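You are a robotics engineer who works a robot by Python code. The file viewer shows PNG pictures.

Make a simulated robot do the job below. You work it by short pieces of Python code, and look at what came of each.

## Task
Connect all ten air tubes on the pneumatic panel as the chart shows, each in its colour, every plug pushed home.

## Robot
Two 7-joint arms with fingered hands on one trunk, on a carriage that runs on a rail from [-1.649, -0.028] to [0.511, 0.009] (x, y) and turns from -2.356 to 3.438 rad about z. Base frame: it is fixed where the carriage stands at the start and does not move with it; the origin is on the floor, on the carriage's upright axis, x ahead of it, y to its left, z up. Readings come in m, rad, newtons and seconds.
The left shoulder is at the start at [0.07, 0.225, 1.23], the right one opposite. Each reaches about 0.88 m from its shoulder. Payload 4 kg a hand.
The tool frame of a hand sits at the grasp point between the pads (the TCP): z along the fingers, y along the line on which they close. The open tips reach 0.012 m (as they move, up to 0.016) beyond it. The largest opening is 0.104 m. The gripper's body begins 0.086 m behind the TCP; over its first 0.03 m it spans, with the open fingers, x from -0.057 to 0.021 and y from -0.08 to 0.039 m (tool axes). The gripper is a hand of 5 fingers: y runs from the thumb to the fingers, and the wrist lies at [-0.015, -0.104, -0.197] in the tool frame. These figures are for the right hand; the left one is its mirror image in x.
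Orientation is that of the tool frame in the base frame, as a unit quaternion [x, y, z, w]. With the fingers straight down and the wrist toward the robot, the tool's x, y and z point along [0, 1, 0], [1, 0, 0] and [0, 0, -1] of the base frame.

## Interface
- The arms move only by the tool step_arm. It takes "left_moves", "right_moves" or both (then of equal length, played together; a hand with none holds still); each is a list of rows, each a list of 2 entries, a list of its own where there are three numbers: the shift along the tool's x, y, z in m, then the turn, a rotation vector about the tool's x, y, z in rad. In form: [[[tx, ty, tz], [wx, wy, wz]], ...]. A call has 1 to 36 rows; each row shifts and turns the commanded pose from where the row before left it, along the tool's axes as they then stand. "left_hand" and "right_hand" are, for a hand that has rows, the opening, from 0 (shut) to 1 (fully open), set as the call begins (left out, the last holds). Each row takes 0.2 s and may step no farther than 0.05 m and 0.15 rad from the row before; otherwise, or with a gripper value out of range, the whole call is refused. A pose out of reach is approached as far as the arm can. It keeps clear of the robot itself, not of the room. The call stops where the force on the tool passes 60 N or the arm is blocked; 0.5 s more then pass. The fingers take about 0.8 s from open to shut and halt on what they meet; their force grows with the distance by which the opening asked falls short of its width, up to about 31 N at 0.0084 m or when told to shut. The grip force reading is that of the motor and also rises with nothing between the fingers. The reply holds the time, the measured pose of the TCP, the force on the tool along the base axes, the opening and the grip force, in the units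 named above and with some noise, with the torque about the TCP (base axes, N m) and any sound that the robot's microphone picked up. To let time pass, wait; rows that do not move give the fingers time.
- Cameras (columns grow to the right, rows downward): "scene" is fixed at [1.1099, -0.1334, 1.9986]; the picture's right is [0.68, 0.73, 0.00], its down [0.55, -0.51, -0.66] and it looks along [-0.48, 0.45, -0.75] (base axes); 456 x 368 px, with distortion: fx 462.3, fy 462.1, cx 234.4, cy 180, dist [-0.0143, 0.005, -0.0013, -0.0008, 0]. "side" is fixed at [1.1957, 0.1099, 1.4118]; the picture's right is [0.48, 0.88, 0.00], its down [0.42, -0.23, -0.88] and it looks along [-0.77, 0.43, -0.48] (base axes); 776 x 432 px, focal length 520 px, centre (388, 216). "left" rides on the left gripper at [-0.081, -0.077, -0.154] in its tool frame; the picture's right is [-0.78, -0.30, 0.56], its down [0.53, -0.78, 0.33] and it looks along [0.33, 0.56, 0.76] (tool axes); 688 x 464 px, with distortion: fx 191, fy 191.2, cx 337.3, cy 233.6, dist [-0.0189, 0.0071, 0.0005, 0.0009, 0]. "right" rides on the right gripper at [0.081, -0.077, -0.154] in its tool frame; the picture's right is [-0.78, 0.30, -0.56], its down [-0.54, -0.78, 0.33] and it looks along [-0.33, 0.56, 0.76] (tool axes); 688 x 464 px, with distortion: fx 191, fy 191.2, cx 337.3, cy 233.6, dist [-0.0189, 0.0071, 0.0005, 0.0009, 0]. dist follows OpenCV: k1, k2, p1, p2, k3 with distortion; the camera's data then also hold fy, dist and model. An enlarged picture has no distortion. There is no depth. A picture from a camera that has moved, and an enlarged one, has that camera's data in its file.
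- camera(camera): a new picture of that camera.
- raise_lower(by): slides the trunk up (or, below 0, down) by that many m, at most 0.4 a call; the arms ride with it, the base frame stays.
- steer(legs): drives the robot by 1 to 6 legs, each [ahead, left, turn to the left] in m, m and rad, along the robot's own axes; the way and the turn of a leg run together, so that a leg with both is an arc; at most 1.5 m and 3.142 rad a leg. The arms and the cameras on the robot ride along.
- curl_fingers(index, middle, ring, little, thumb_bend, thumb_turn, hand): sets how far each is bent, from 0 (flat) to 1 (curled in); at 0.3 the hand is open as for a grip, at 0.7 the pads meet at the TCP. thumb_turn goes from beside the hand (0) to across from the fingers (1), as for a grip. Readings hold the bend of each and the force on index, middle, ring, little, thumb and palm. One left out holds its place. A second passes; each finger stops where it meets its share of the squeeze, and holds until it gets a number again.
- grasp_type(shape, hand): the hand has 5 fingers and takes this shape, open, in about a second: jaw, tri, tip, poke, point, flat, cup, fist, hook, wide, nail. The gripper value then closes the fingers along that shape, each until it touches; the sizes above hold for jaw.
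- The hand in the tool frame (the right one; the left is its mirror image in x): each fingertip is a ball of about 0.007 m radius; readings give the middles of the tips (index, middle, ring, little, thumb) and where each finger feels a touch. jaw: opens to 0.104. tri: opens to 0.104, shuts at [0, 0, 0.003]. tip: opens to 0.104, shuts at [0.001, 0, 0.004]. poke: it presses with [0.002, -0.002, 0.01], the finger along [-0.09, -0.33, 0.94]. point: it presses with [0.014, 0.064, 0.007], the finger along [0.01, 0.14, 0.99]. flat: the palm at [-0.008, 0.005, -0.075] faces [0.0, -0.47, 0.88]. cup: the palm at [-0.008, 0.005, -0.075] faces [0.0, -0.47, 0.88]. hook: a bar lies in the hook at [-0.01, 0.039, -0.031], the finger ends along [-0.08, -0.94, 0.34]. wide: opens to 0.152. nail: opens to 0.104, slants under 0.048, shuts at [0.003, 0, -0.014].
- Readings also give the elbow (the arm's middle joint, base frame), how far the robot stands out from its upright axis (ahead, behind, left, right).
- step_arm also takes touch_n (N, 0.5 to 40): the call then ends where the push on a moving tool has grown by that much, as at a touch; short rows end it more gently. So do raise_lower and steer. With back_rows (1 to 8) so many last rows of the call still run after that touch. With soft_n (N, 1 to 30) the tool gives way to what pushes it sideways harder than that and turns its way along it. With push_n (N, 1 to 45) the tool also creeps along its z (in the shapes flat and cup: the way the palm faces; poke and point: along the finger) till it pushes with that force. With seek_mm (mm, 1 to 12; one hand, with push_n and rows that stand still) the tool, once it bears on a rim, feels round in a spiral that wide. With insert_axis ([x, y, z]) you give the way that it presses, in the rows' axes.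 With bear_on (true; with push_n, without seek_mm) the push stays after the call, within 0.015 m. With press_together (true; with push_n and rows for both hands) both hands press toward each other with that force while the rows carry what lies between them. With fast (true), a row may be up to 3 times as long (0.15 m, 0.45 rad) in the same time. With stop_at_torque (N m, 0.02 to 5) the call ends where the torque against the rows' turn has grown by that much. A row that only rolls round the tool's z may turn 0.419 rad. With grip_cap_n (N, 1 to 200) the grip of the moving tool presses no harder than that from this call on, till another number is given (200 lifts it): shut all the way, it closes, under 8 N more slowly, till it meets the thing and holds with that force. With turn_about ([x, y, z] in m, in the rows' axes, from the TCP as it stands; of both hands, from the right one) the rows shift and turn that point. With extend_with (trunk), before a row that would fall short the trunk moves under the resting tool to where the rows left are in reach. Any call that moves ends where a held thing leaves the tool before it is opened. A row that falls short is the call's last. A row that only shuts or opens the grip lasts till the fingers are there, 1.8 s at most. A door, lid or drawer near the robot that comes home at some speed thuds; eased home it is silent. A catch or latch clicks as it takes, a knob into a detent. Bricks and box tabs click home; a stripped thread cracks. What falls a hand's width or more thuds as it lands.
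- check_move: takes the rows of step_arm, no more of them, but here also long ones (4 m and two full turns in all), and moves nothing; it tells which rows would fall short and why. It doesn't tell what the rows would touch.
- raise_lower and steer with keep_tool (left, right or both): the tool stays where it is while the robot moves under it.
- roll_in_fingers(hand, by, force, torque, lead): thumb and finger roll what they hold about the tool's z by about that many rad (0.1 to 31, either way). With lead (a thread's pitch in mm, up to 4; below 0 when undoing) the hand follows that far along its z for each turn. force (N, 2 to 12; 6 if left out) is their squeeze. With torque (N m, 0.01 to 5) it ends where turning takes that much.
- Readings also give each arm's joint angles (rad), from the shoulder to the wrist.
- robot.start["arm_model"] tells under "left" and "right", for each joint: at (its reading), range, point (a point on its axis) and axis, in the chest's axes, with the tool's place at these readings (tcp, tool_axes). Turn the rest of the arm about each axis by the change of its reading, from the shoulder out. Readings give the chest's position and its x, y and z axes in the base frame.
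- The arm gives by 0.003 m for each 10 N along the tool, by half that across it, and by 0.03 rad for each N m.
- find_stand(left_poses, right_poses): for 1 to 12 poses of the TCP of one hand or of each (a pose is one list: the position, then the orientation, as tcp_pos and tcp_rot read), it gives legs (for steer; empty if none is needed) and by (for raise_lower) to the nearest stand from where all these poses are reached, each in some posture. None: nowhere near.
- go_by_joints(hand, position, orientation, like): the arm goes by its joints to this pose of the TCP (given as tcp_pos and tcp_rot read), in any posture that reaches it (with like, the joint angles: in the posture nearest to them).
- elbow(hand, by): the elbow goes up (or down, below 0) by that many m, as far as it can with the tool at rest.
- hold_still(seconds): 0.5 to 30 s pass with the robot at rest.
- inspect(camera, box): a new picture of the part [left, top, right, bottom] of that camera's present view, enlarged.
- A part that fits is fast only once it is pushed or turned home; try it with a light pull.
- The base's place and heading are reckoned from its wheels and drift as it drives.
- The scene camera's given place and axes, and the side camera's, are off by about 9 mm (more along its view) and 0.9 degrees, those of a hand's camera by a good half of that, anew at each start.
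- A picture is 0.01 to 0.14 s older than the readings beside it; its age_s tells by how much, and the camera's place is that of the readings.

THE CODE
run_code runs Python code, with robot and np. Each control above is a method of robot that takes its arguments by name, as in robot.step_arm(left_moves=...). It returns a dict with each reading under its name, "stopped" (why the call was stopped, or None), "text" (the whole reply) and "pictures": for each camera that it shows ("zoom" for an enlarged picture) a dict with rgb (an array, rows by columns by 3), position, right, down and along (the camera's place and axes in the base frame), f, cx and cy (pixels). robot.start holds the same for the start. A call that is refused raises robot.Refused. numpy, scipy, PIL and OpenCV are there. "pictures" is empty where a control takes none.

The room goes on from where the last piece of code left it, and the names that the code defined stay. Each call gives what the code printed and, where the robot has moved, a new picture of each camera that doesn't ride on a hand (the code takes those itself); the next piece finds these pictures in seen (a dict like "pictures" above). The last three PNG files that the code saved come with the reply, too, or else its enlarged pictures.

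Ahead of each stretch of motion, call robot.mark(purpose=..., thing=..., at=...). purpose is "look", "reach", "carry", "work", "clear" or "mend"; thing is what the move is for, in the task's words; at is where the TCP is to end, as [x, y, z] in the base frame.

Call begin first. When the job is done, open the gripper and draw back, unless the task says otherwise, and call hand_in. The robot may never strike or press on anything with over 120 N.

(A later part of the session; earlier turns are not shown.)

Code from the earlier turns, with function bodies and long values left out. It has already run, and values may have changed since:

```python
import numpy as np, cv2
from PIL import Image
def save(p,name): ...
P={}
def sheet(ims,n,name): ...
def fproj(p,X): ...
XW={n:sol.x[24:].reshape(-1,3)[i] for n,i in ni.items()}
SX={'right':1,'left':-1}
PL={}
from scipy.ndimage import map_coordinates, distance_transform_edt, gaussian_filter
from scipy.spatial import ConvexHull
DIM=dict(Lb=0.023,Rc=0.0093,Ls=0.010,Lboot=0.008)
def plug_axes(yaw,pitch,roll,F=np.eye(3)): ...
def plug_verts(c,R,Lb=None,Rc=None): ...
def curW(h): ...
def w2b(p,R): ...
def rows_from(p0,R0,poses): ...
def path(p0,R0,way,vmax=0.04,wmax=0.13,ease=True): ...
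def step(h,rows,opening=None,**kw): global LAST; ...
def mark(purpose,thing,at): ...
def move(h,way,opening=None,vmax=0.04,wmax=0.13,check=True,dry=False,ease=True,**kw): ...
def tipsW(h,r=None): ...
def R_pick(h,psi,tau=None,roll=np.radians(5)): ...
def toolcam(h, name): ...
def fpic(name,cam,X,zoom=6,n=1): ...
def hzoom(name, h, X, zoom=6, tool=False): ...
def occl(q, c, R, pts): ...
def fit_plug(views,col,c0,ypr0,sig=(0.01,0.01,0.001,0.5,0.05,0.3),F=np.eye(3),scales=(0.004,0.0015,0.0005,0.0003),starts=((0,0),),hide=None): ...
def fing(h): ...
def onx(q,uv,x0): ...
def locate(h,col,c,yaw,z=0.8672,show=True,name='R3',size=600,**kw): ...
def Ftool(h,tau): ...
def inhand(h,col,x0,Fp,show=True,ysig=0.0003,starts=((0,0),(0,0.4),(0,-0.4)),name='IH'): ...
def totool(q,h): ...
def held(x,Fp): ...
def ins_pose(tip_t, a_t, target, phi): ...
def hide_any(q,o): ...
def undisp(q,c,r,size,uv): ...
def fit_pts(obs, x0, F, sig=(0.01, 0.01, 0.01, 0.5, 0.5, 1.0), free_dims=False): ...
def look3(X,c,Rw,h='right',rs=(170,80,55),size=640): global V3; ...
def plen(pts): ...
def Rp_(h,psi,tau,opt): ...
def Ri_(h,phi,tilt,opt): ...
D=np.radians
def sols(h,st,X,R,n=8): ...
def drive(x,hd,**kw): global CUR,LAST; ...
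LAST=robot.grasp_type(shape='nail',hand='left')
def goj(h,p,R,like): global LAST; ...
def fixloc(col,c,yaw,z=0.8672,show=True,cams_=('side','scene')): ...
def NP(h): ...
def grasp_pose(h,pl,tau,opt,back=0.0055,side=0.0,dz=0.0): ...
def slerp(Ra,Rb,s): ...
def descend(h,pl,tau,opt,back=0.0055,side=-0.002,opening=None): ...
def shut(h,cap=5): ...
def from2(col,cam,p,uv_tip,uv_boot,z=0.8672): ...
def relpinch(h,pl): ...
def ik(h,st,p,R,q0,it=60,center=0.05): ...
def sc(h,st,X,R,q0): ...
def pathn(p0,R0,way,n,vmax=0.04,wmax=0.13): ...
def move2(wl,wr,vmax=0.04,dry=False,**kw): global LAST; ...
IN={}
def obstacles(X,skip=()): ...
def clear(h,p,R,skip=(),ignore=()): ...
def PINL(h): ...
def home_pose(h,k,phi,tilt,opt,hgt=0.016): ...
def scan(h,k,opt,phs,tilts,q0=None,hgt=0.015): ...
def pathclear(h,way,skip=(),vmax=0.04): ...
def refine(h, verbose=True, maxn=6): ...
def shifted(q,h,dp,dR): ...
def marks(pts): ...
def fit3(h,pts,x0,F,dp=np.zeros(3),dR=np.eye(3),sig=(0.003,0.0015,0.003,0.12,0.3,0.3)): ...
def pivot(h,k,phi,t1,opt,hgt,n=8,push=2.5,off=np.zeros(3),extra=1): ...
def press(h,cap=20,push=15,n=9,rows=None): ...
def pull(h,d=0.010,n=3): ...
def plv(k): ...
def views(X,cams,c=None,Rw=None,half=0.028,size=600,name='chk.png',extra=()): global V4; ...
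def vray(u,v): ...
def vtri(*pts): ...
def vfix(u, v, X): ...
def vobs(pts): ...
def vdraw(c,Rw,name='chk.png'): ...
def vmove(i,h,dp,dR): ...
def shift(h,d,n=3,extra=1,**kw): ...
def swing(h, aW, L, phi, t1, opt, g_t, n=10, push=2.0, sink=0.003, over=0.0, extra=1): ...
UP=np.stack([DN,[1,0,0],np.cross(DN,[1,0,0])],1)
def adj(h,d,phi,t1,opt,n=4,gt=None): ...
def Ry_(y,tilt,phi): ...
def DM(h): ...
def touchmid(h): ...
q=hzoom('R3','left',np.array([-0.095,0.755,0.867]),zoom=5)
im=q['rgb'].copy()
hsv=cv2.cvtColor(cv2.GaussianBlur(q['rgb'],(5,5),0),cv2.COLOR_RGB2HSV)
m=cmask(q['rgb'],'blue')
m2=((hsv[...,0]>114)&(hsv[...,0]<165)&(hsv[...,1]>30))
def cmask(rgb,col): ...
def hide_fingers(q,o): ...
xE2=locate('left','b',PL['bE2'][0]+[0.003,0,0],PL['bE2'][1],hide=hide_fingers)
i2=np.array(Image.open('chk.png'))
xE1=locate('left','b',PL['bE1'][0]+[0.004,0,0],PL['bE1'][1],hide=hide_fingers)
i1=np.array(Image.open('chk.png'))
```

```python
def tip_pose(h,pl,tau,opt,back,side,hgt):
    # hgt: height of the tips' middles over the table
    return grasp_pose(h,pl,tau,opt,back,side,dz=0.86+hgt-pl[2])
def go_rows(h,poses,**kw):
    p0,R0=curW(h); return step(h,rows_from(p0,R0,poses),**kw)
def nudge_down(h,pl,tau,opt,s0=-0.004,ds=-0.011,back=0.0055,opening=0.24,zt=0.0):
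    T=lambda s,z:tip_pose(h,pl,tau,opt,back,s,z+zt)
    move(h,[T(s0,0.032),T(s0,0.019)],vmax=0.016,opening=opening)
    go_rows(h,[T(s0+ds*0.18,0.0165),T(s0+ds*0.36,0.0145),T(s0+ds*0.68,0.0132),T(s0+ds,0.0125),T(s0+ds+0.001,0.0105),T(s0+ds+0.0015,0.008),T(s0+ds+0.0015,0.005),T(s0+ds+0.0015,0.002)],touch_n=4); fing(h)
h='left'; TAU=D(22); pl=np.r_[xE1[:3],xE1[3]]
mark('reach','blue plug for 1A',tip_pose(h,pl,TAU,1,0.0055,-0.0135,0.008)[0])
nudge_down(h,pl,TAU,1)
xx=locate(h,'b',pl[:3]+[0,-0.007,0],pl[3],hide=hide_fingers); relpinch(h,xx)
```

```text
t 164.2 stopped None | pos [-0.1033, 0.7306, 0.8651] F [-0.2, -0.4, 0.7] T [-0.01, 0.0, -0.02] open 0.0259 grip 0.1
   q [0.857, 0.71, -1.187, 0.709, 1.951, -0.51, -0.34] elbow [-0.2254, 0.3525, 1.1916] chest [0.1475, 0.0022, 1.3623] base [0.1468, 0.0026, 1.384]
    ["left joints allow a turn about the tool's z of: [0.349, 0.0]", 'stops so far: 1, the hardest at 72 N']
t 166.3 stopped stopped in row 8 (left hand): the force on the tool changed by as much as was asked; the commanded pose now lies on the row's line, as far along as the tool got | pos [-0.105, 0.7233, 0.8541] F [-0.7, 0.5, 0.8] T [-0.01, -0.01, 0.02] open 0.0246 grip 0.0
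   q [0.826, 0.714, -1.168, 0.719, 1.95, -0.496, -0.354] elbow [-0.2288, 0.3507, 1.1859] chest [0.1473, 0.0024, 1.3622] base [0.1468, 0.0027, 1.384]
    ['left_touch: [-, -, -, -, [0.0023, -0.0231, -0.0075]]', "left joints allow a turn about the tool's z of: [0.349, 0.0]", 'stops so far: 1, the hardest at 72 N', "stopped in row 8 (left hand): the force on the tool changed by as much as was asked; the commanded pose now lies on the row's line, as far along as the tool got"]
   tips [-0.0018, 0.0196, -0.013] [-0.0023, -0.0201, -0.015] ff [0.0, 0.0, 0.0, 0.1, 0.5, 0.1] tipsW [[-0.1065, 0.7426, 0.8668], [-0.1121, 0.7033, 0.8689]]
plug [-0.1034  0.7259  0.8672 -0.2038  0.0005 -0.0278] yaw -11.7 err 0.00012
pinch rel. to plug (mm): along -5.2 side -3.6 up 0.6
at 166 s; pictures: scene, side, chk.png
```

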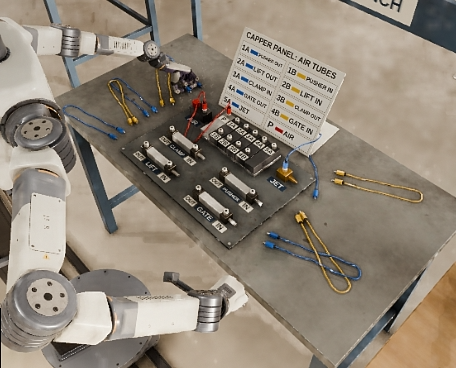

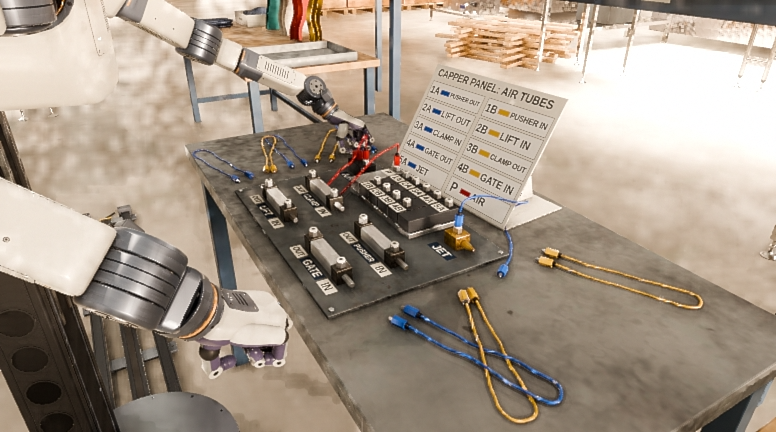

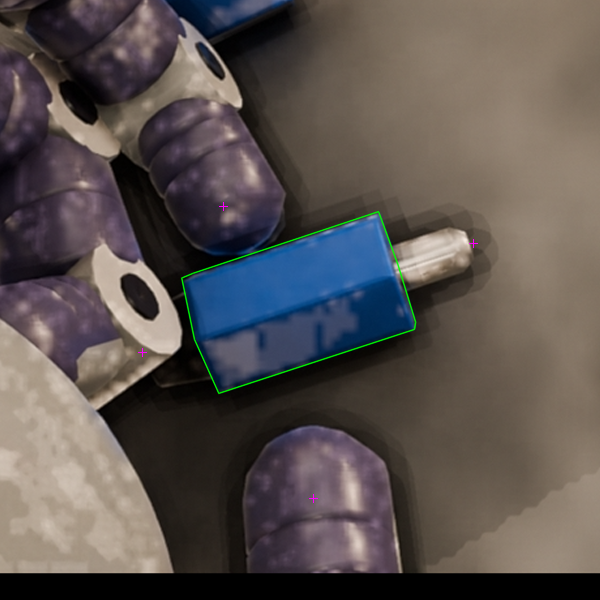

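```python
def lift(h,d=0.03,n=4):
    p0,R0=curW(h); w=np.array([0.6,1,1.3,1.3,1.3,1.3][:n]); w=w/w.sum()*d
    step(h,[[[float(x) for x in R0.T@np.array([0,0,z])],[0,0,0]] for z in w]); fing(h)
shut(h)
FL=Rp_(h,0,TAU,1).T
pre=XW['1A']+[0,0,0.03]
mark('carry','blue plug to 1A',pre)
lift(h,0.03)
IN['left']=inhand(h,'b',np.r_[PINL(h)+FL[:,0]*0.0052+[0,0.002,0],0,0,0],FL)
print(held(IN['left'],FL))
```

```text
t 168.7 stopped None | pos [-0.1047, 0.7217, 0.8528] F [0.0, -0.1, 2.7] T [-0.03, 0.02, -0.01] open 0.0102 grip 5.2
   q [0.822, 0.712, -1.161, 0.714, 1.951, -0.497, -0.363] elbow [-0.2281, 0.3513, 1.1843] chest [0.1476, 0.0018, 1.3623] base [0.1468, 0.0027, 1.384]
    ['left_touch: [[-0.002, 0.0078, -0.0132], -, -, -, [-0.0019, -0.0085, -0.0132]]', "left joints allow a turn about the tool's z of: [0.0, 0.0]", 'stops so far: 1, the hardest at 72 N']
   tips [-0.0033, 0.0105, -0.0138] [-0.0031, -0.0139, -0.0155] ff [6.5, 0.0, 0.0, 0.0, 6.6, 0.0] tipsW [[-0.1064, 0.7318, 0.8668], [-0.1104, 0.7078, 0.8683]]
t 169.9 stopped None | pos [-0.1053, 0.7222, 0.8842] F [-1.1, -0.2, 0.3] T [0.0, -0.05, 0.0] open 0.01 grip 4.8
   q [0.862, 0.794, -1.222, 0.857, 1.869, -0.485, -0.195] elbow [-0.2498, 0.3459, 1.2044] chest [0.1473, 0.002, 1.3623] base [0.1468, 0.0027, 1.384]
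    ['left_touch: [[-0.0033, 0.007, -0.0134], -, -, -, [-0.0013, -0.0086, -0.012]]', "left joints allow a turn about the tool's z of: [0.0, 0.0]", 'stops so far: 1, the hardest at 72 N']
   tips [-0.0031, 0.0117, -0.0135] [-0.0031, -0.0139, -0.0155] ff [5.0, 0.1, 0.1, 0.0, 4.5, 0.0] tipsW [[-0.1068, 0.7336, 0.8979], [-0.111, 0.7083, 0.8997]]
in hand [-0.0069 -0.0019 -0.0113] [-2.5  1.6 -1.6] 0.00012
(array([-0.0267, -0.0028, -0.0026]), array([-0.9155, -0.044 ,  0.3999]))
at 170 s; pictures: scene, side, chk.png
```

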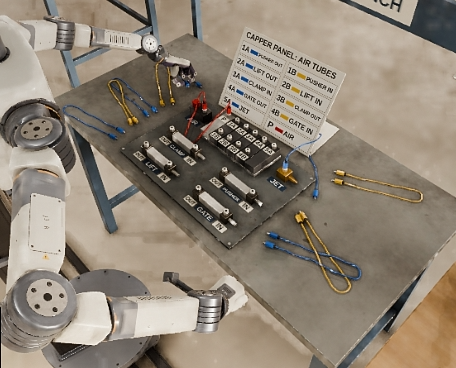

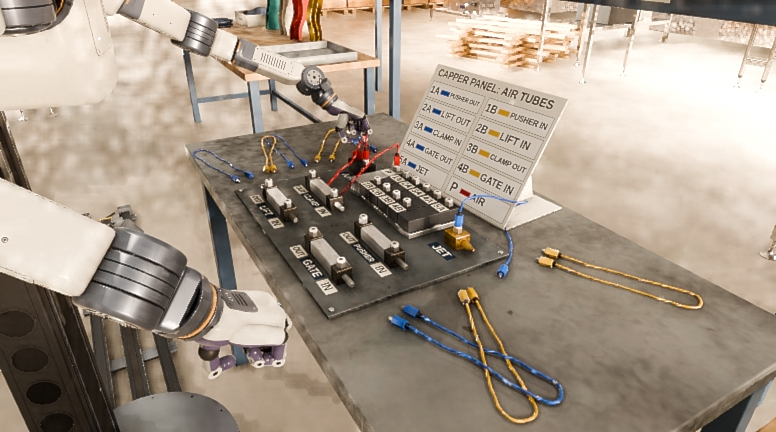

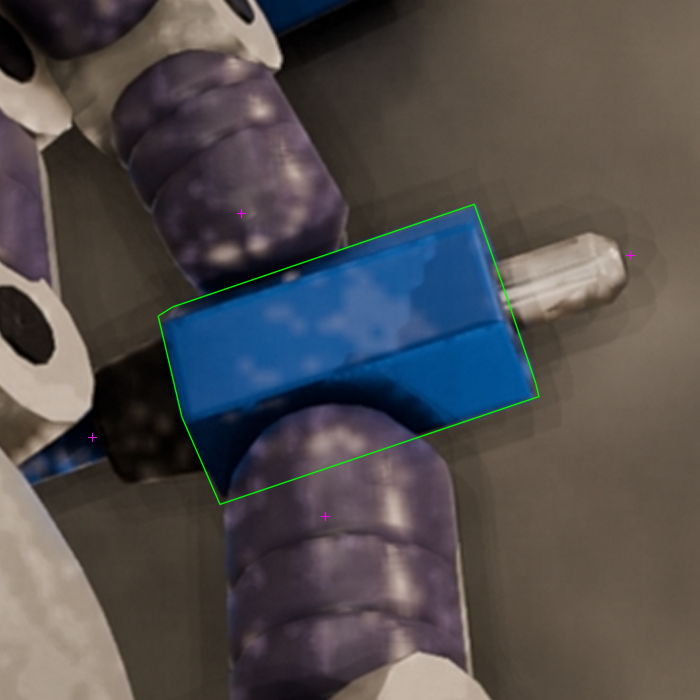

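```python
def PINL(h): return np.array([0.003*SX[h],-0.002,-0.0115])
scan('left','1A',1,[110,120,130,140],[55,62,68],hgt=0.013)
```

```text
left 1A tilt 55 phi 110 (0.0004, 't_ip', 'pP') ik 0.0 0.73 [ 0.82  0.32 -1.29  1.21 -0.18 -0.65  0.15] elb [-0.1   0.37  1.14]
left 1A tilt 55 phi 120 (0.0072, 't_ip', 'pP') ik 0.0 0.66 [ 0.85  0.25 -1.33  1.16 -0.23 -0.84  0.29] elb [-0.08  0.37  1.15]
left 1A tilt 55 phi 130 (0.0123, 'i_dip', 'p2A') ik 0.0 0.57 [ 0.88  0.17 -1.37  1.07 -0.23 -1.    0.41] elb [-0.05  0.38  1.15]
left 1A tilt 55 phi 140 (0.0149, 'i_dip', 'p2A') ik 0.0 0.48 [ 0.92  0.08 -1.41  0.95 -0.19 -1.13  0.51] elb [-0.02  0.38  1.16]
left 1A tilt 62 phi 110 (0.0005, 'cam', 'pCLAMP_IN') ik 0.0 0.7 [ 0.76  0.3  -1.25  1.19 -0.41 -0.66  0.21] elb [-0.1   0.36  1.13]
left 1A tilt 62 phi 120 (0.0018, 'cam', 'pCLAMP_IN') ik 0.0 0.63 [ 0.8   0.23 -1.31  1.13 -0.42 -0.86  0.32] elb [-0.07  0.36  1.13]
left 1A tilt 62 phi 130 (0.0115, 'i_dip', 'p2A') ik 0.0 0.54 [ 0.85  0.14 -1.36  1.03 -0.39 -1.03  0.42] elb [-0.04  0.37  1.14]
left 1A tilt 62 phi 140 (0.0137, 'i_mid', 'p2A') ik 0.0 0.43 [ 0.89  0.03 -1.41  0.88 -0.33 -1.16  0.51] elb [-0.    0.37  1.15]
left 1A tilt 68 phi 110 (-0.0145, 'cam', 'pCLAMP_IN') ik 0.0 0.68 [ 0.72  0.27 -1.22  1.17 -0.61 -0.67  0.27] elb [-0.09  0.35  1.12]
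left 1A tilt 68 phi 120 (-0.0116, 'cam', 'pCLAMP_IN') ik 0.0 0.6 [ 0.77  0.2  -1.29  1.1  -0.58 -0.88  0.35] elb [-0.06  0.36  1.12]
left 1A tilt 68 phi 130 (0.0063, 'cam', 'CLAMP') ik 0.0 0.5 [ 0.82  0.1  -1.36  0.98 -0.52 -1.05  0.43] elb [-0.03  0.36  1.13]
left 1A tilt 68 phi 140 (0.0117, 'i_mid', 'p2A') ik 0.0 0.38 [ 0.87 -0.02 -1.41  0.8  -0.44 -1.18  0.51] elb [0.01 0.37 1.15]
at 170 s; pictures: none, as the robot has not moved
```

```python
def tipsmid(h): return np.array(LAST[h+'_fingertips'])[[0,4]].mean(0)
def inh(h,col,x0,F,show=True,ysig=0.0005):
    x0=np.array(x0); x0[1]=tipsmid(h)[1]+0.005*np.sin(x0[3])*(F[1,1])
    x=inhand(h,col,x0,F,show=show,ysig=ysig,starts=((0,0),(0,0.35),(0,-0.35))); t,a=held(x,F); print('tip_t',t,'a_t',a,'pitch',np.degrees(np.arctan2(a[2],abs(a[0]))).round(1)); return x
def carry(h,key,phi,tilt,opt,tip_t,vias,above=0.012,vmax=0.04,dry=False):
    p0,R0=curW(h); R1=Ri_(h,phi,tilt,opt); p1=XW[key]+[0,0,above]-R1@tip_t
    way=[(np.array(v[:3]),slerp(R0,R1,v[3])) for v in vias]+[(p1+[0,0,0.025],slerp(R0,R1,0.97)),(p1,R1)]
    pc=pathclear(h,way,vmax=vmax); print('path clear',pc)
    if dry: return move(h,way,vmax=vmax,dry=True)
    if pc[0]<0.002: raise RuntimeError('too close')
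    move(h,way,vmax=vmax); fing(h)
IN['left']=inh(h,'b',IN['left'],FL); tip_t,a_t=held(IN['left'],FL)
KEY='1A'; PHI=D(130); TILT=D(62)
carry(h,KEY,PHI,TILT,1,tip_t,[(-0.065,0.715,0.975,0.15),(0.07,0.695,1.05,0.55)],above=0.012,vmax=0.035)
IN['left']=inh(h,'b',IN['left'],FL,show=False); tip_t,a_t=held(IN['left'],FL)
p,R=curW(h); views(XW[KEY]+[0,0,0.018],['left','right','side','scene'],p+R@IN['left'][:3],R@plug_axes(*IN['left'][3:6],FL),half=0.035)
```

```text
in hand [-0.0062 -0.0012 -0.01  ] [-3.2  0.3 -0.6] 7e-05
tip_t [-0.0262 -0.0024 -0.0018] a_t [-0.9238 -0.0564  0.3786] pitch 22.3
path clear (0.0169, 't_ip', 'pP', 15)
t 173.8 stopped None | pos [0.1967, 0.7182, 0.9557] F [-0.4, -0.4, 2.1] T [-0.03, -0.01, -0.04] open 0.0091 grip 5.3
   q [1.138, 0.157, -1.859, 1.105, -0.049, -1.121, 0.693] elbow [-0.0369, 0.4188, 1.2149] chest [0.1485, 0.002, 1.3641] base [0.1468, 0.0026, 1.384]
    ['left_touch: [[-0.0023, 0.0065, -0.012], -, -, -, [-0.0028, -0.0095, -0.0131]]', "left joints allow a turn about the tool's z of: [1.396, -1.047]", 'stops so far: 1, the hardest at 72 N']
   tips [-0.003, 0.0107, -0.0127] [-0.0031, -0.0139, -0.0155] ff [4.5, 0.0, 0.0, 0.1, 4.4, 0.1] tipsW [[0.212, 0.715, 0.959], [0.1947, 0.6974, 0.9601]]
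in hand [-0.004  -0.0016 -0.0084] [ 3.4  0.8 -7.8] 0.00024
tip_t [-0.0238 -0.0003  0.    ] a_t [-0.92    0.0587  0.3875] pitch 22.8
at 174 s; pictures: scene, side, chk.png
```

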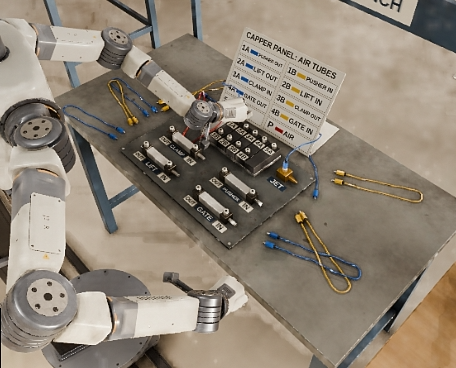

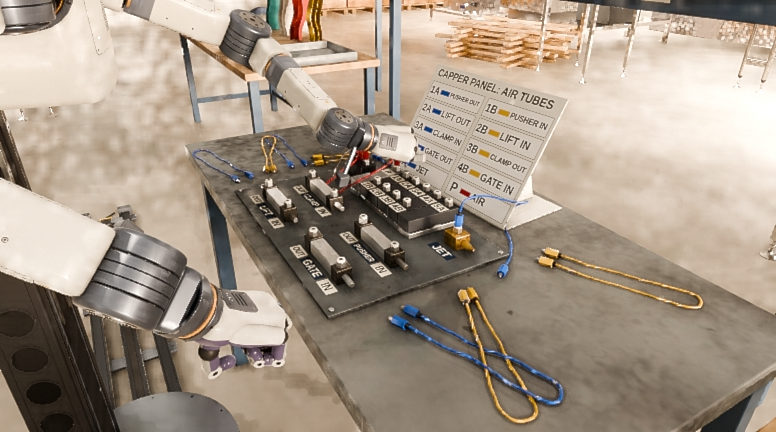

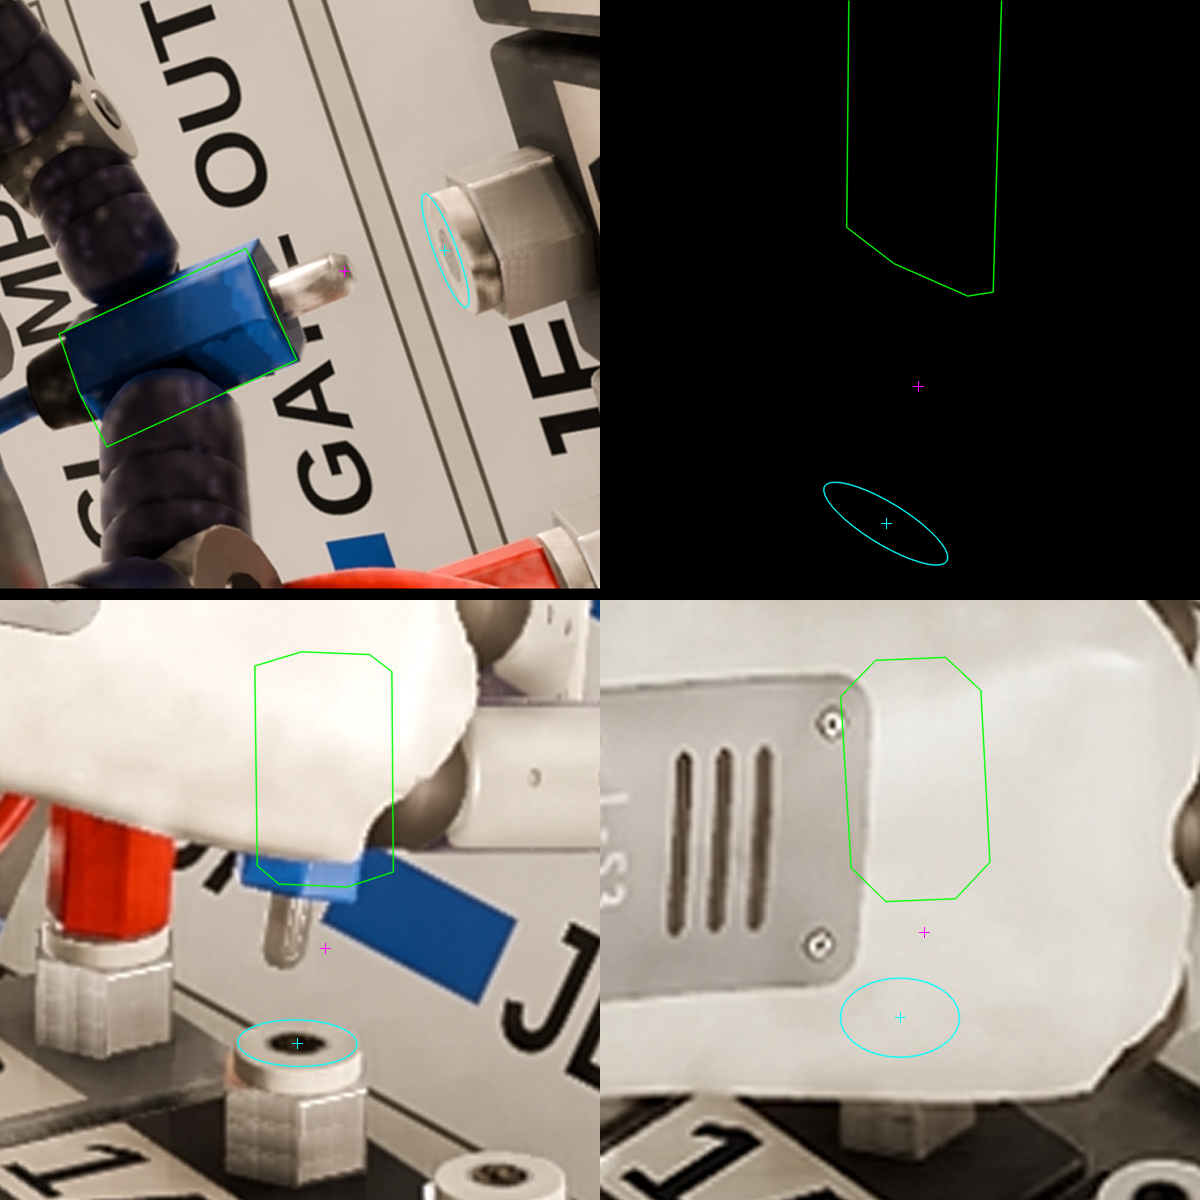

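```python
vfix(451,253,XW[KEY]); vfix(297,1043,XW[KEY])
T=vtri((351,272),(284,967)); print('tip-port',T-XW[KEY],'tool',R.T@(T-p))
S=vtri((284,294),(291,893)); a=(T-S)/np.linalg.norm(T-S); print('axis',a,np.linalg.norm(T-S))
fpic('w3','side',np.array([0.1,0.68,0.95]),zoom=3.5); fpic('w4','scene',np.array([0.0,0.7,0.92]),zoom=3); save(P['w3'],'a.png'); save(P['w4'],'b.png'); save(robot.camera(camera='left')['pictures']['left'],'c.png')
```

```text
tri [0.2051 0.702  0.935 ] [0.5 0.5]
tip-port [ 0.0031 -0.004   0.012 ] tool [-0.0268 -0.0031 -0.0064]
tri [0.2047 0.7031 0.9434] [0. 0.]
axis [ 0.0445 -0.129  -0.9907] 0.008490236428869183
at 174 s; pictures: a.png, b.png, c.png
```

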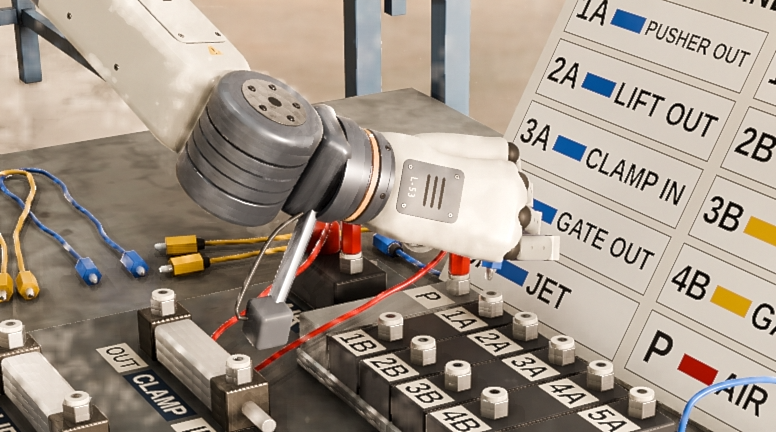

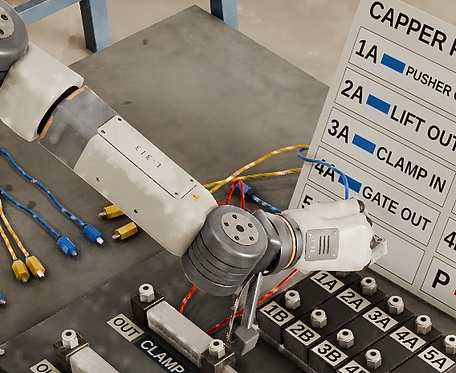

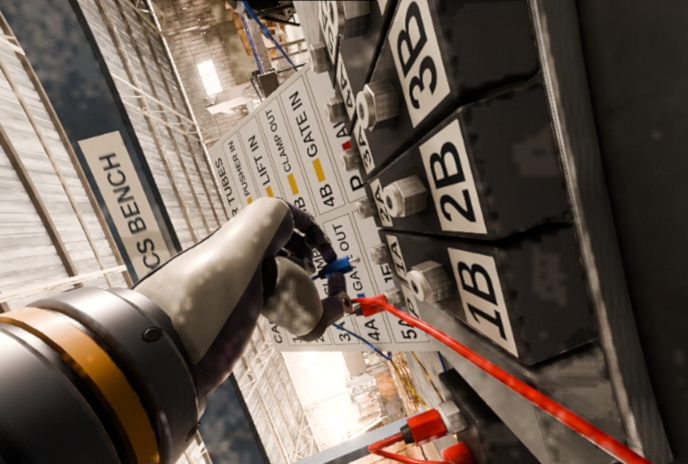

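```python
shift(h,[-0.0031,0.004,-0.009],3)
views(XW[KEY]+[0,0,0.008],['left','side'],half=0.022,size=800)
```

```text
t 174.8 stopped None | pos [0.1944, 0.7215, 0.9469] F [-0.8, -0.3, 0.5] T [-0.02, 0.04, -0.02] open 0.0091 grip 4.8
   q [1.124, 0.148, -1.859, 1.065, -0.063, -1.093, 0.703] elbow [-0.0377, 0.4154, 1.2115] chest [0.1486, 0.002, 1.3641] base [0.1468, 0.0027, 1.384]
    ['left_touch: [[-0.0033, 0.006, -0.0119], -, -, -, [-0.0026, -0.0093, -0.0125]]', "left joints allow a turn about the tool's z of: [1.396, -0.873]", 'stops so far: 1, the hardest at 72 N']
at 175 s; pictures: scene, side, chk.png
```

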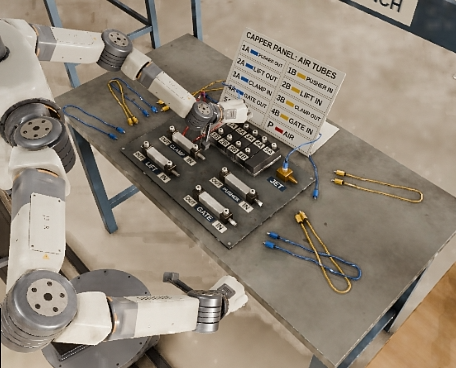

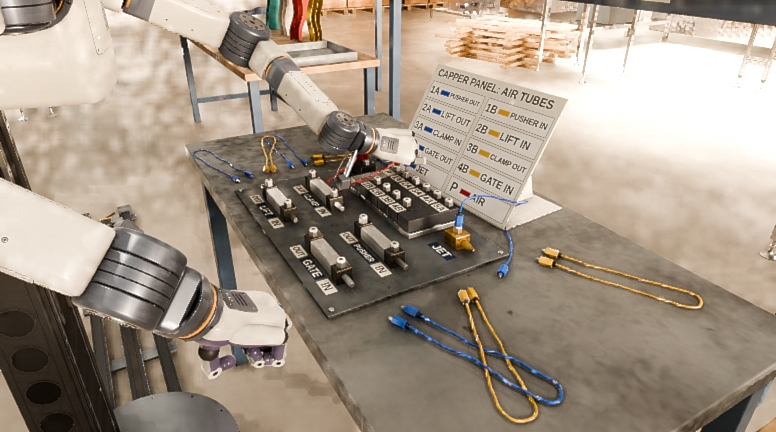

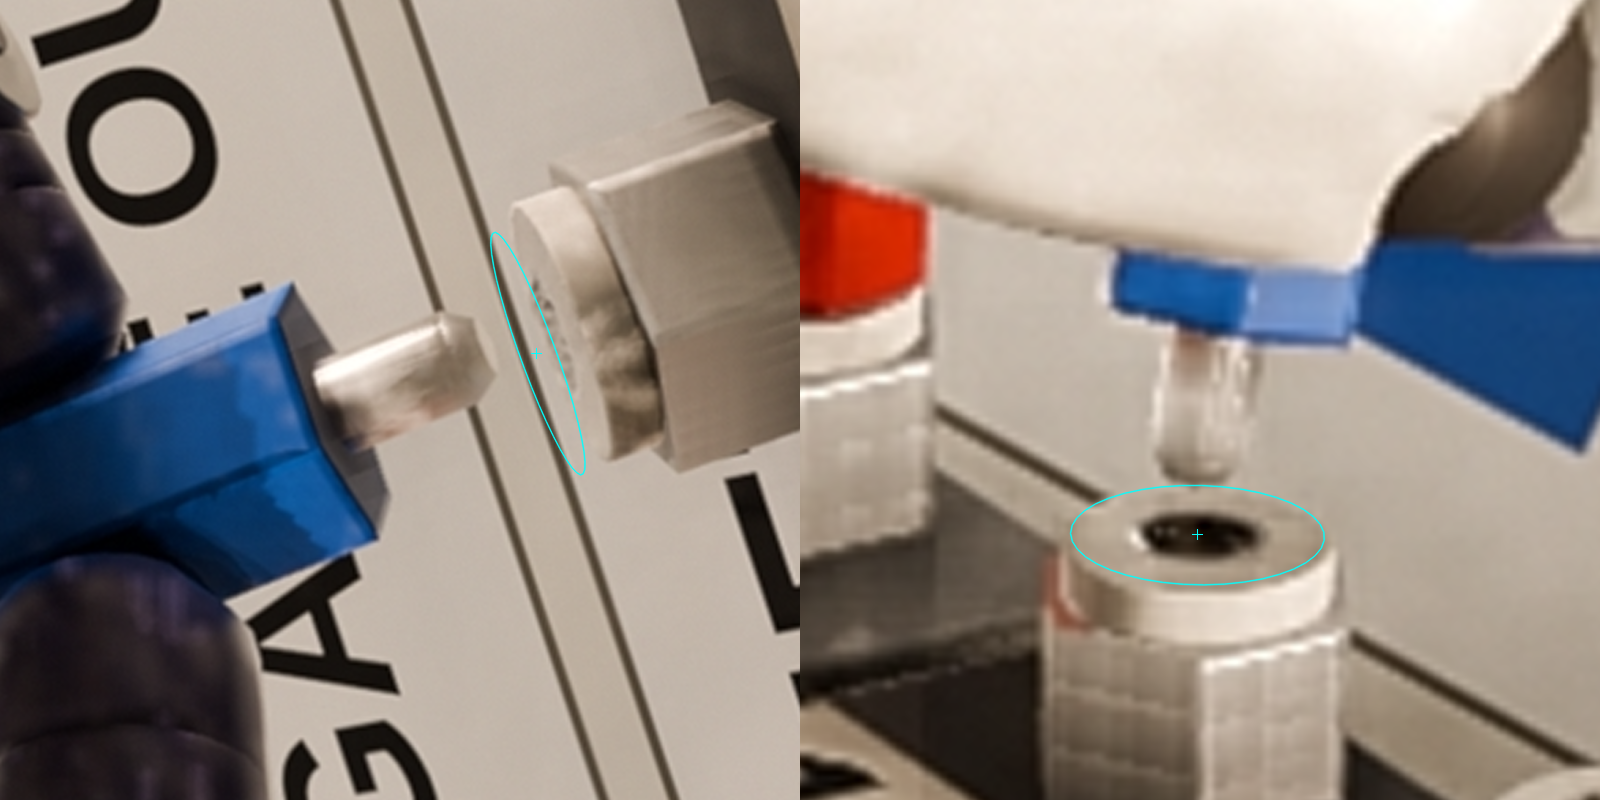

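```python
vfix(556,330,XW[KEY]); vfix(1198,535,XW[KEY])
p,R=curW(h)
def vfit(pts,F,c0,show=True):
    x,rr=fit_pts(vobs(pts),np.r_[c0,0,0,0],F); Rw=plug_axes(*x[3:6],F); tip=x[:3]+Rw[:,0]*(0.012+DIM['Ls'])
    print('res',rr); print('tip-port',((tip-XW[KEY])*1000).round(1),'a',Rw[:,0].round(3),'lean',np.degrees(np.arccos(-Rw[2,0])).round(1))
    if show: vdraw(x[:3],Rw)
    return x[:3],Rw,tip
DIM['Ls']=0.0092
cW,Rw,tip=vfit([('tip',486,350),('tip',1196,474),('front',293,282),('front',278,320),('front',311,450),('front',377,539),('front',390,494),('front',1110,303),('front',1345,343)],R@FL,XW[KEY]+[0,0,0.025])
g=p+R@touchmid(h); print('pinch-tip',(g-tip).round(4),'pinch off axis',((g-tip)-Rw[:,0]*((g-tip)@Rw[:,0])).round(4))
```

```text
res [[0.0, -0.1], [-0.1, -0.1], [-0.1, -0.4], [-0.2, -0.5], [0.4, 0.1], [0.0, 0.4], [0.0, 0.2], [-0.2, -0.1], [0.6, 0.0]]
tip-port [ 0.5 -0.6  4. ] a [ 0.106 -0.255 -0.961] lean 16.0
pinch-tip [-0.0025  0.0054  0.023 ] pinch off axis [-0.     -0.0007  0.0002]
at 175 s; pictures: chk.png
```

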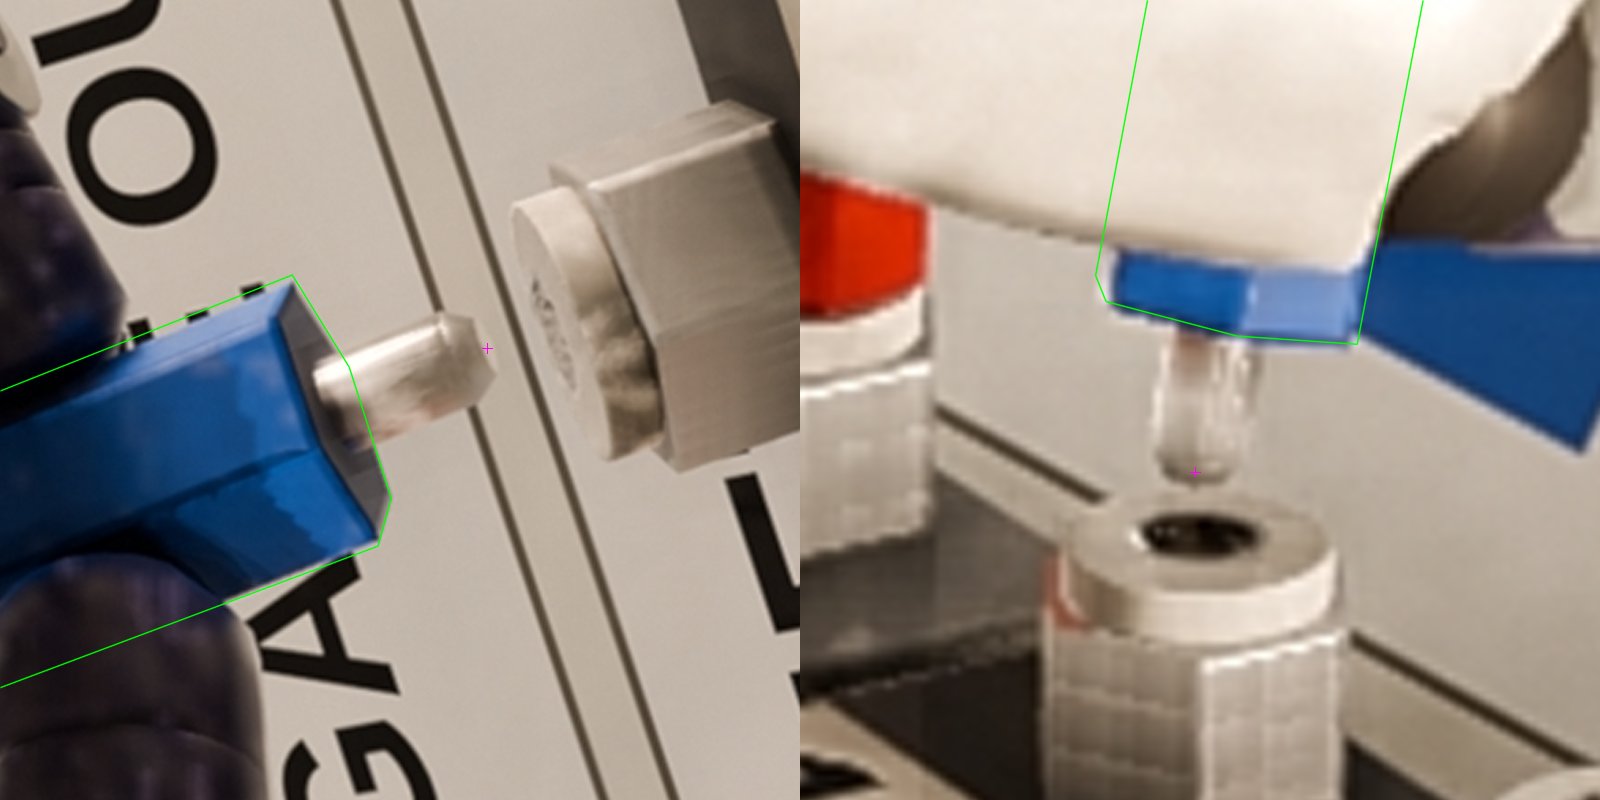

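```python
def enter(h,tip,aW,phi,t1,opt,depth=0.0016,push=2.5,sink=0.002,L=None,g_t=None):
    p,R=curW(h); g_t=touchmid(h) if g_t is None else g_t
    L=L or float(np.clip((tip-(p+R@g_t))@aW,0.02,0.031)); d=XW[KEY]-tip-[0,0,depth]
    n=max(2,int(np.ceil(np.linalg.norm(d)/0.004)))
    v=np.array([[0.6,0.6,0.4],[0.4,0.4,0.6]]) if n==2 else np.stack([np.r_[np.ones(n-1)/(n-1),0]]*2+[np.ones(n)/n],1)
    step(h,[[[float(x) for x in R.T@(d*w)],[0,0,0]] for w in v])
    mark('work','plug into port '+KEY,curW(h)[0]-[0,0,0.008])
    lean=np.degrees(np.arccos(-aW[2]))
    swing(h,aW,L,phi,t1,opt,g_t,n=int(np.clip(lean/4+1,3,10)),push=push,sink=sink)
enter(h,tip,Rw[:,0],PHI,D(62),1)
views(XW[KEY]+[0,0,0.012],['left','side'],XW[KEY]+[0,0,0.017],UP,half=0.025,size=800)
```

```text
t 175.5 stopped None | pos [0.194, 0.7227, 0.943] F [-0.2, -0.2, 3.1] T [-0.07, 0.0, 0.01] open 0.0091 grip 5.2
   q [1.115, 0.143, -1.861, 1.045, -0.07, -1.082, 0.71] elbow [-0.0347, 0.4148, 1.2092] chest [0.1485, 0.002, 1.3641] base [0.1468, 0.0027, 1.384]
    ['left_touch: [[-0.0029, 0.006, -0.0122], -, -, -, [-0.0019, -0.009, -0.0117]]', "left joints allow a turn about the tool's z of: [1.396, -0.873]", 'stops so far: 1, the hardest at 72 N']
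clear (0.0091, 't_ip', 'pP')
t 176.9 stopped None | pos [0.1958, 0.7185, 0.9411] F [-1.0, 1.8, 2.3] T [0.03, -0.01, 0.01] open 0.0079 grip 5.0
   q [1.112, 0.138, -1.857, 1.054, -0.061, -1.103, 0.7] elbow [-0.0312, 0.4154, 1.2084] chest [0.1483, 0.0019, 1.3641] base [0.1468, 0.0027, 1.386]
    ['left_touch: [[-0.0045, 0.0045, -0.0079], -, -, -, [-0.0038, -0.009, -0.0102]]', "left joints allow a turn about the tool's z of: [1.396, -0.873]", 'stops so far: 1, the hardest at 72 N']
   tips [-0.0036, 0.0096, -0.0133] [-0.0016, -0.0138, -0.0147] ff [5.7, 0.0, 0.0, 0.0, 5.1, 0.1] tipsW [[0.2109, 0.7142, 0.9441], [0.1932, 0.6989, 0.9466]]
pinch rel port [-0.0005  0.0019  0.0212]
at 177 s; pictures: scene, side, chk.png
```

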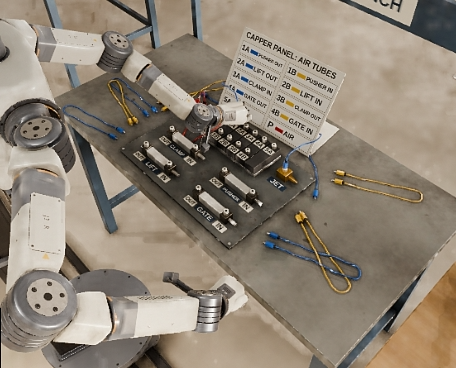

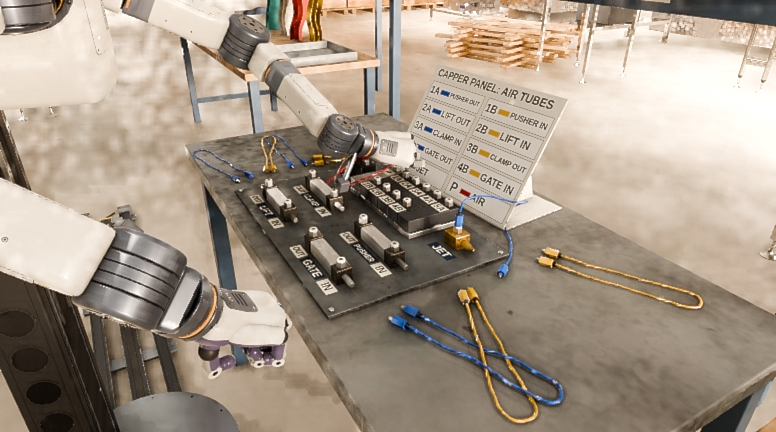

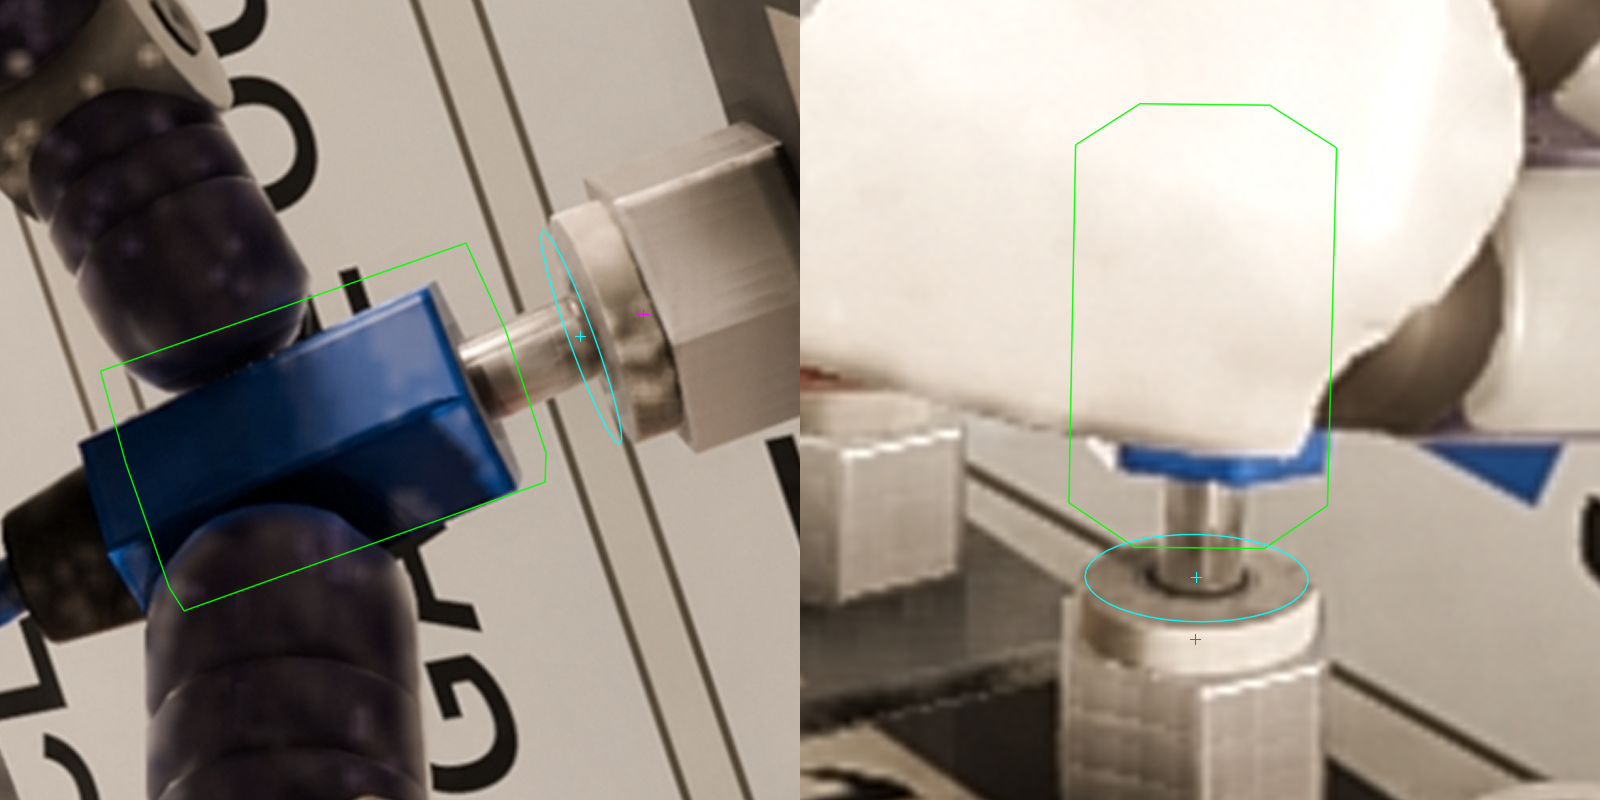

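```python
vfix(590,333,XW[KEY]); vfix(1198,580,XW[KEY]); p,R=curW(h)
cW,Rw,tip=vfit([('front',436,282),('front',426,289),('front',458,398),('front',517,488),('front',520,472),('rear',80,442),('rear',108,549),('front',1122,470),('front',1240,484),('front',1328,470)],R@FL,XW[KEY]+[0,0,0.02])
g=p+R@touchmid(h); print('pinch-tip',(g-tip).round(4),'pinch off axis',((g-tip)-Rw[:,0]*((g-tip)@Rw[:,0])).round(4),'corner in tool',R.T@Rw[:,1])
```

```text
res [[-0.1, 0.0], [-0.1, -0.1], [0.5, -0.0], [0.3, -0.2], [0.1, 0.8], [-0.3, -0.2], [-0.2, 0.2], [-0.3, -0.1], [0.1, 0.1], [0.3, 0.0]]
tip-port [-0.2  0.1 -1.2] a [ 0.105 -0.131 -0.986] lean 9.7
pinch-tip [-0.0022  0.0031  0.0199] pinch off axis [-0.0001  0.0005 -0.0001] corner in tool [0.0185 0.998  0.0602]
at 177 s; pictures: chk.png
```

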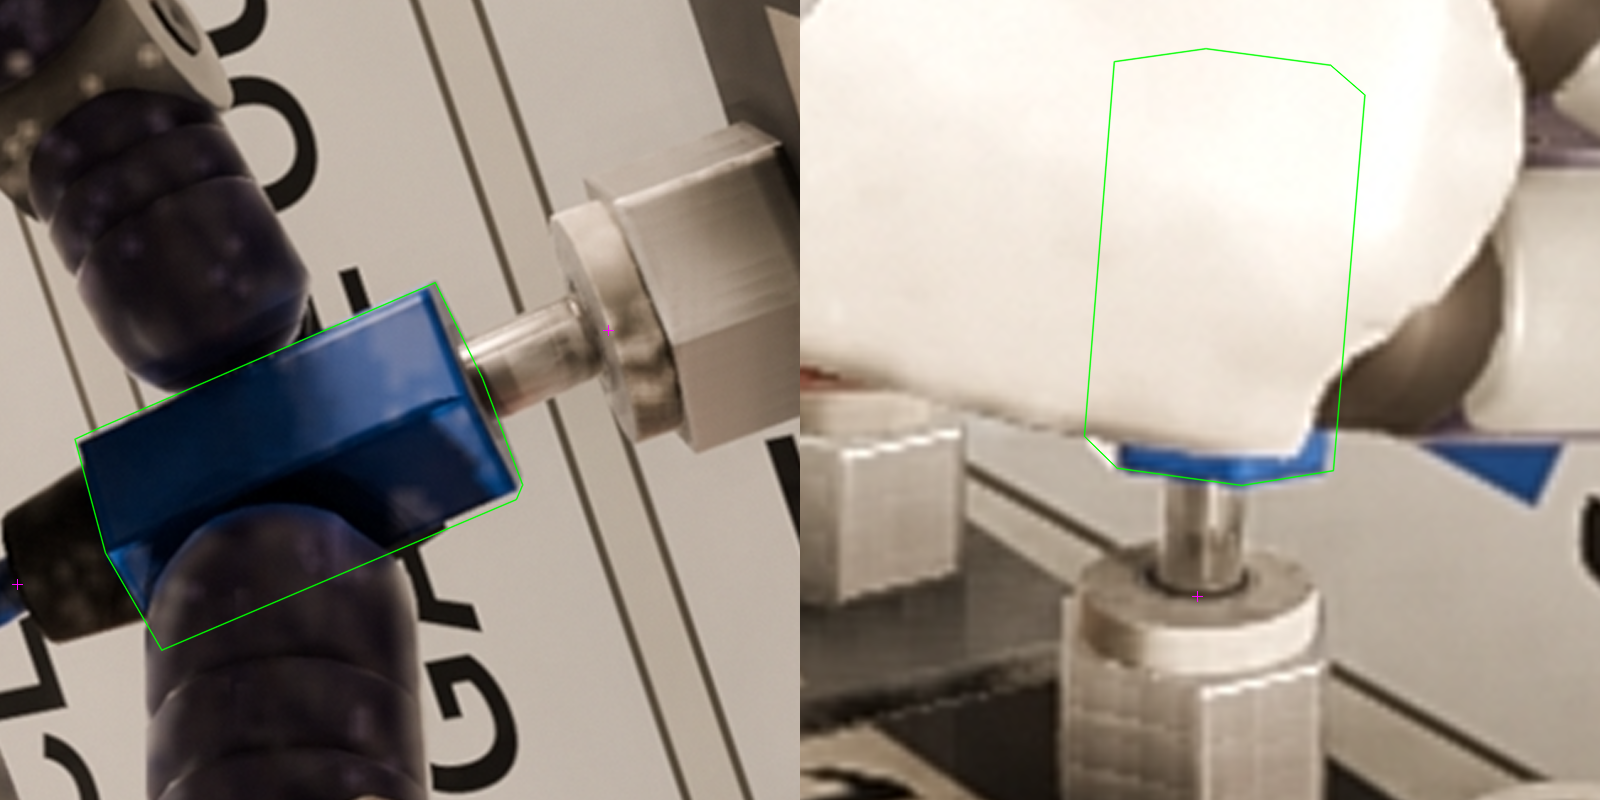

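```python
swing(h,Rw[:,0],0.0203,PHI,D(69.5),1,touchmid(h),n=4,push=1.8,sink=0.0005,over=D(2),extra=2)
views(XW[KEY]+[0,0,0.012],['left','side'],XW[KEY]+[0,0,0.017],UP,half=0.025,size=800)
```

```text
clear (0.0094, 'cam', 'CLAMP')
t 178.3 stopped None | pos [0.1982, 0.7136, 0.9435] F [0.1, 2.0, 1.3] T [0.03, -0.02, 0.01] open 0.0074 grip 4.9
   q [1.086, 0.091, -1.901, 1.007, -0.155, -1.175, 0.71] elbow [-0.0167, 0.4073, 1.1962] chest [0.1482, 0.0022, 1.3641] base [0.1468, 0.0027, 1.384]
    ['left_touch: [[-0.0056, 0.0057, -0.0079], -, -, -, [-0.0045, -0.0087, -0.0103]]', "left joints allow a turn about the tool's z of: [1.396, -0.698]", 'stops so far: 1, the hardest at 72 N']
   tips [-0.0036, 0.0096, -0.0133] [-0.003, -0.014, -0.0151] ff [6.7, 0.0, 0.0, 0.0, 5.1, 0.0] tipsW [[0.2134, 0.709, 0.9448], [0.1963, 0.6927, 0.9461]]
pinch rel port [-0.0001 -0.0017  0.0199]
at 178 s; pictures: scene, side, chk.png
```

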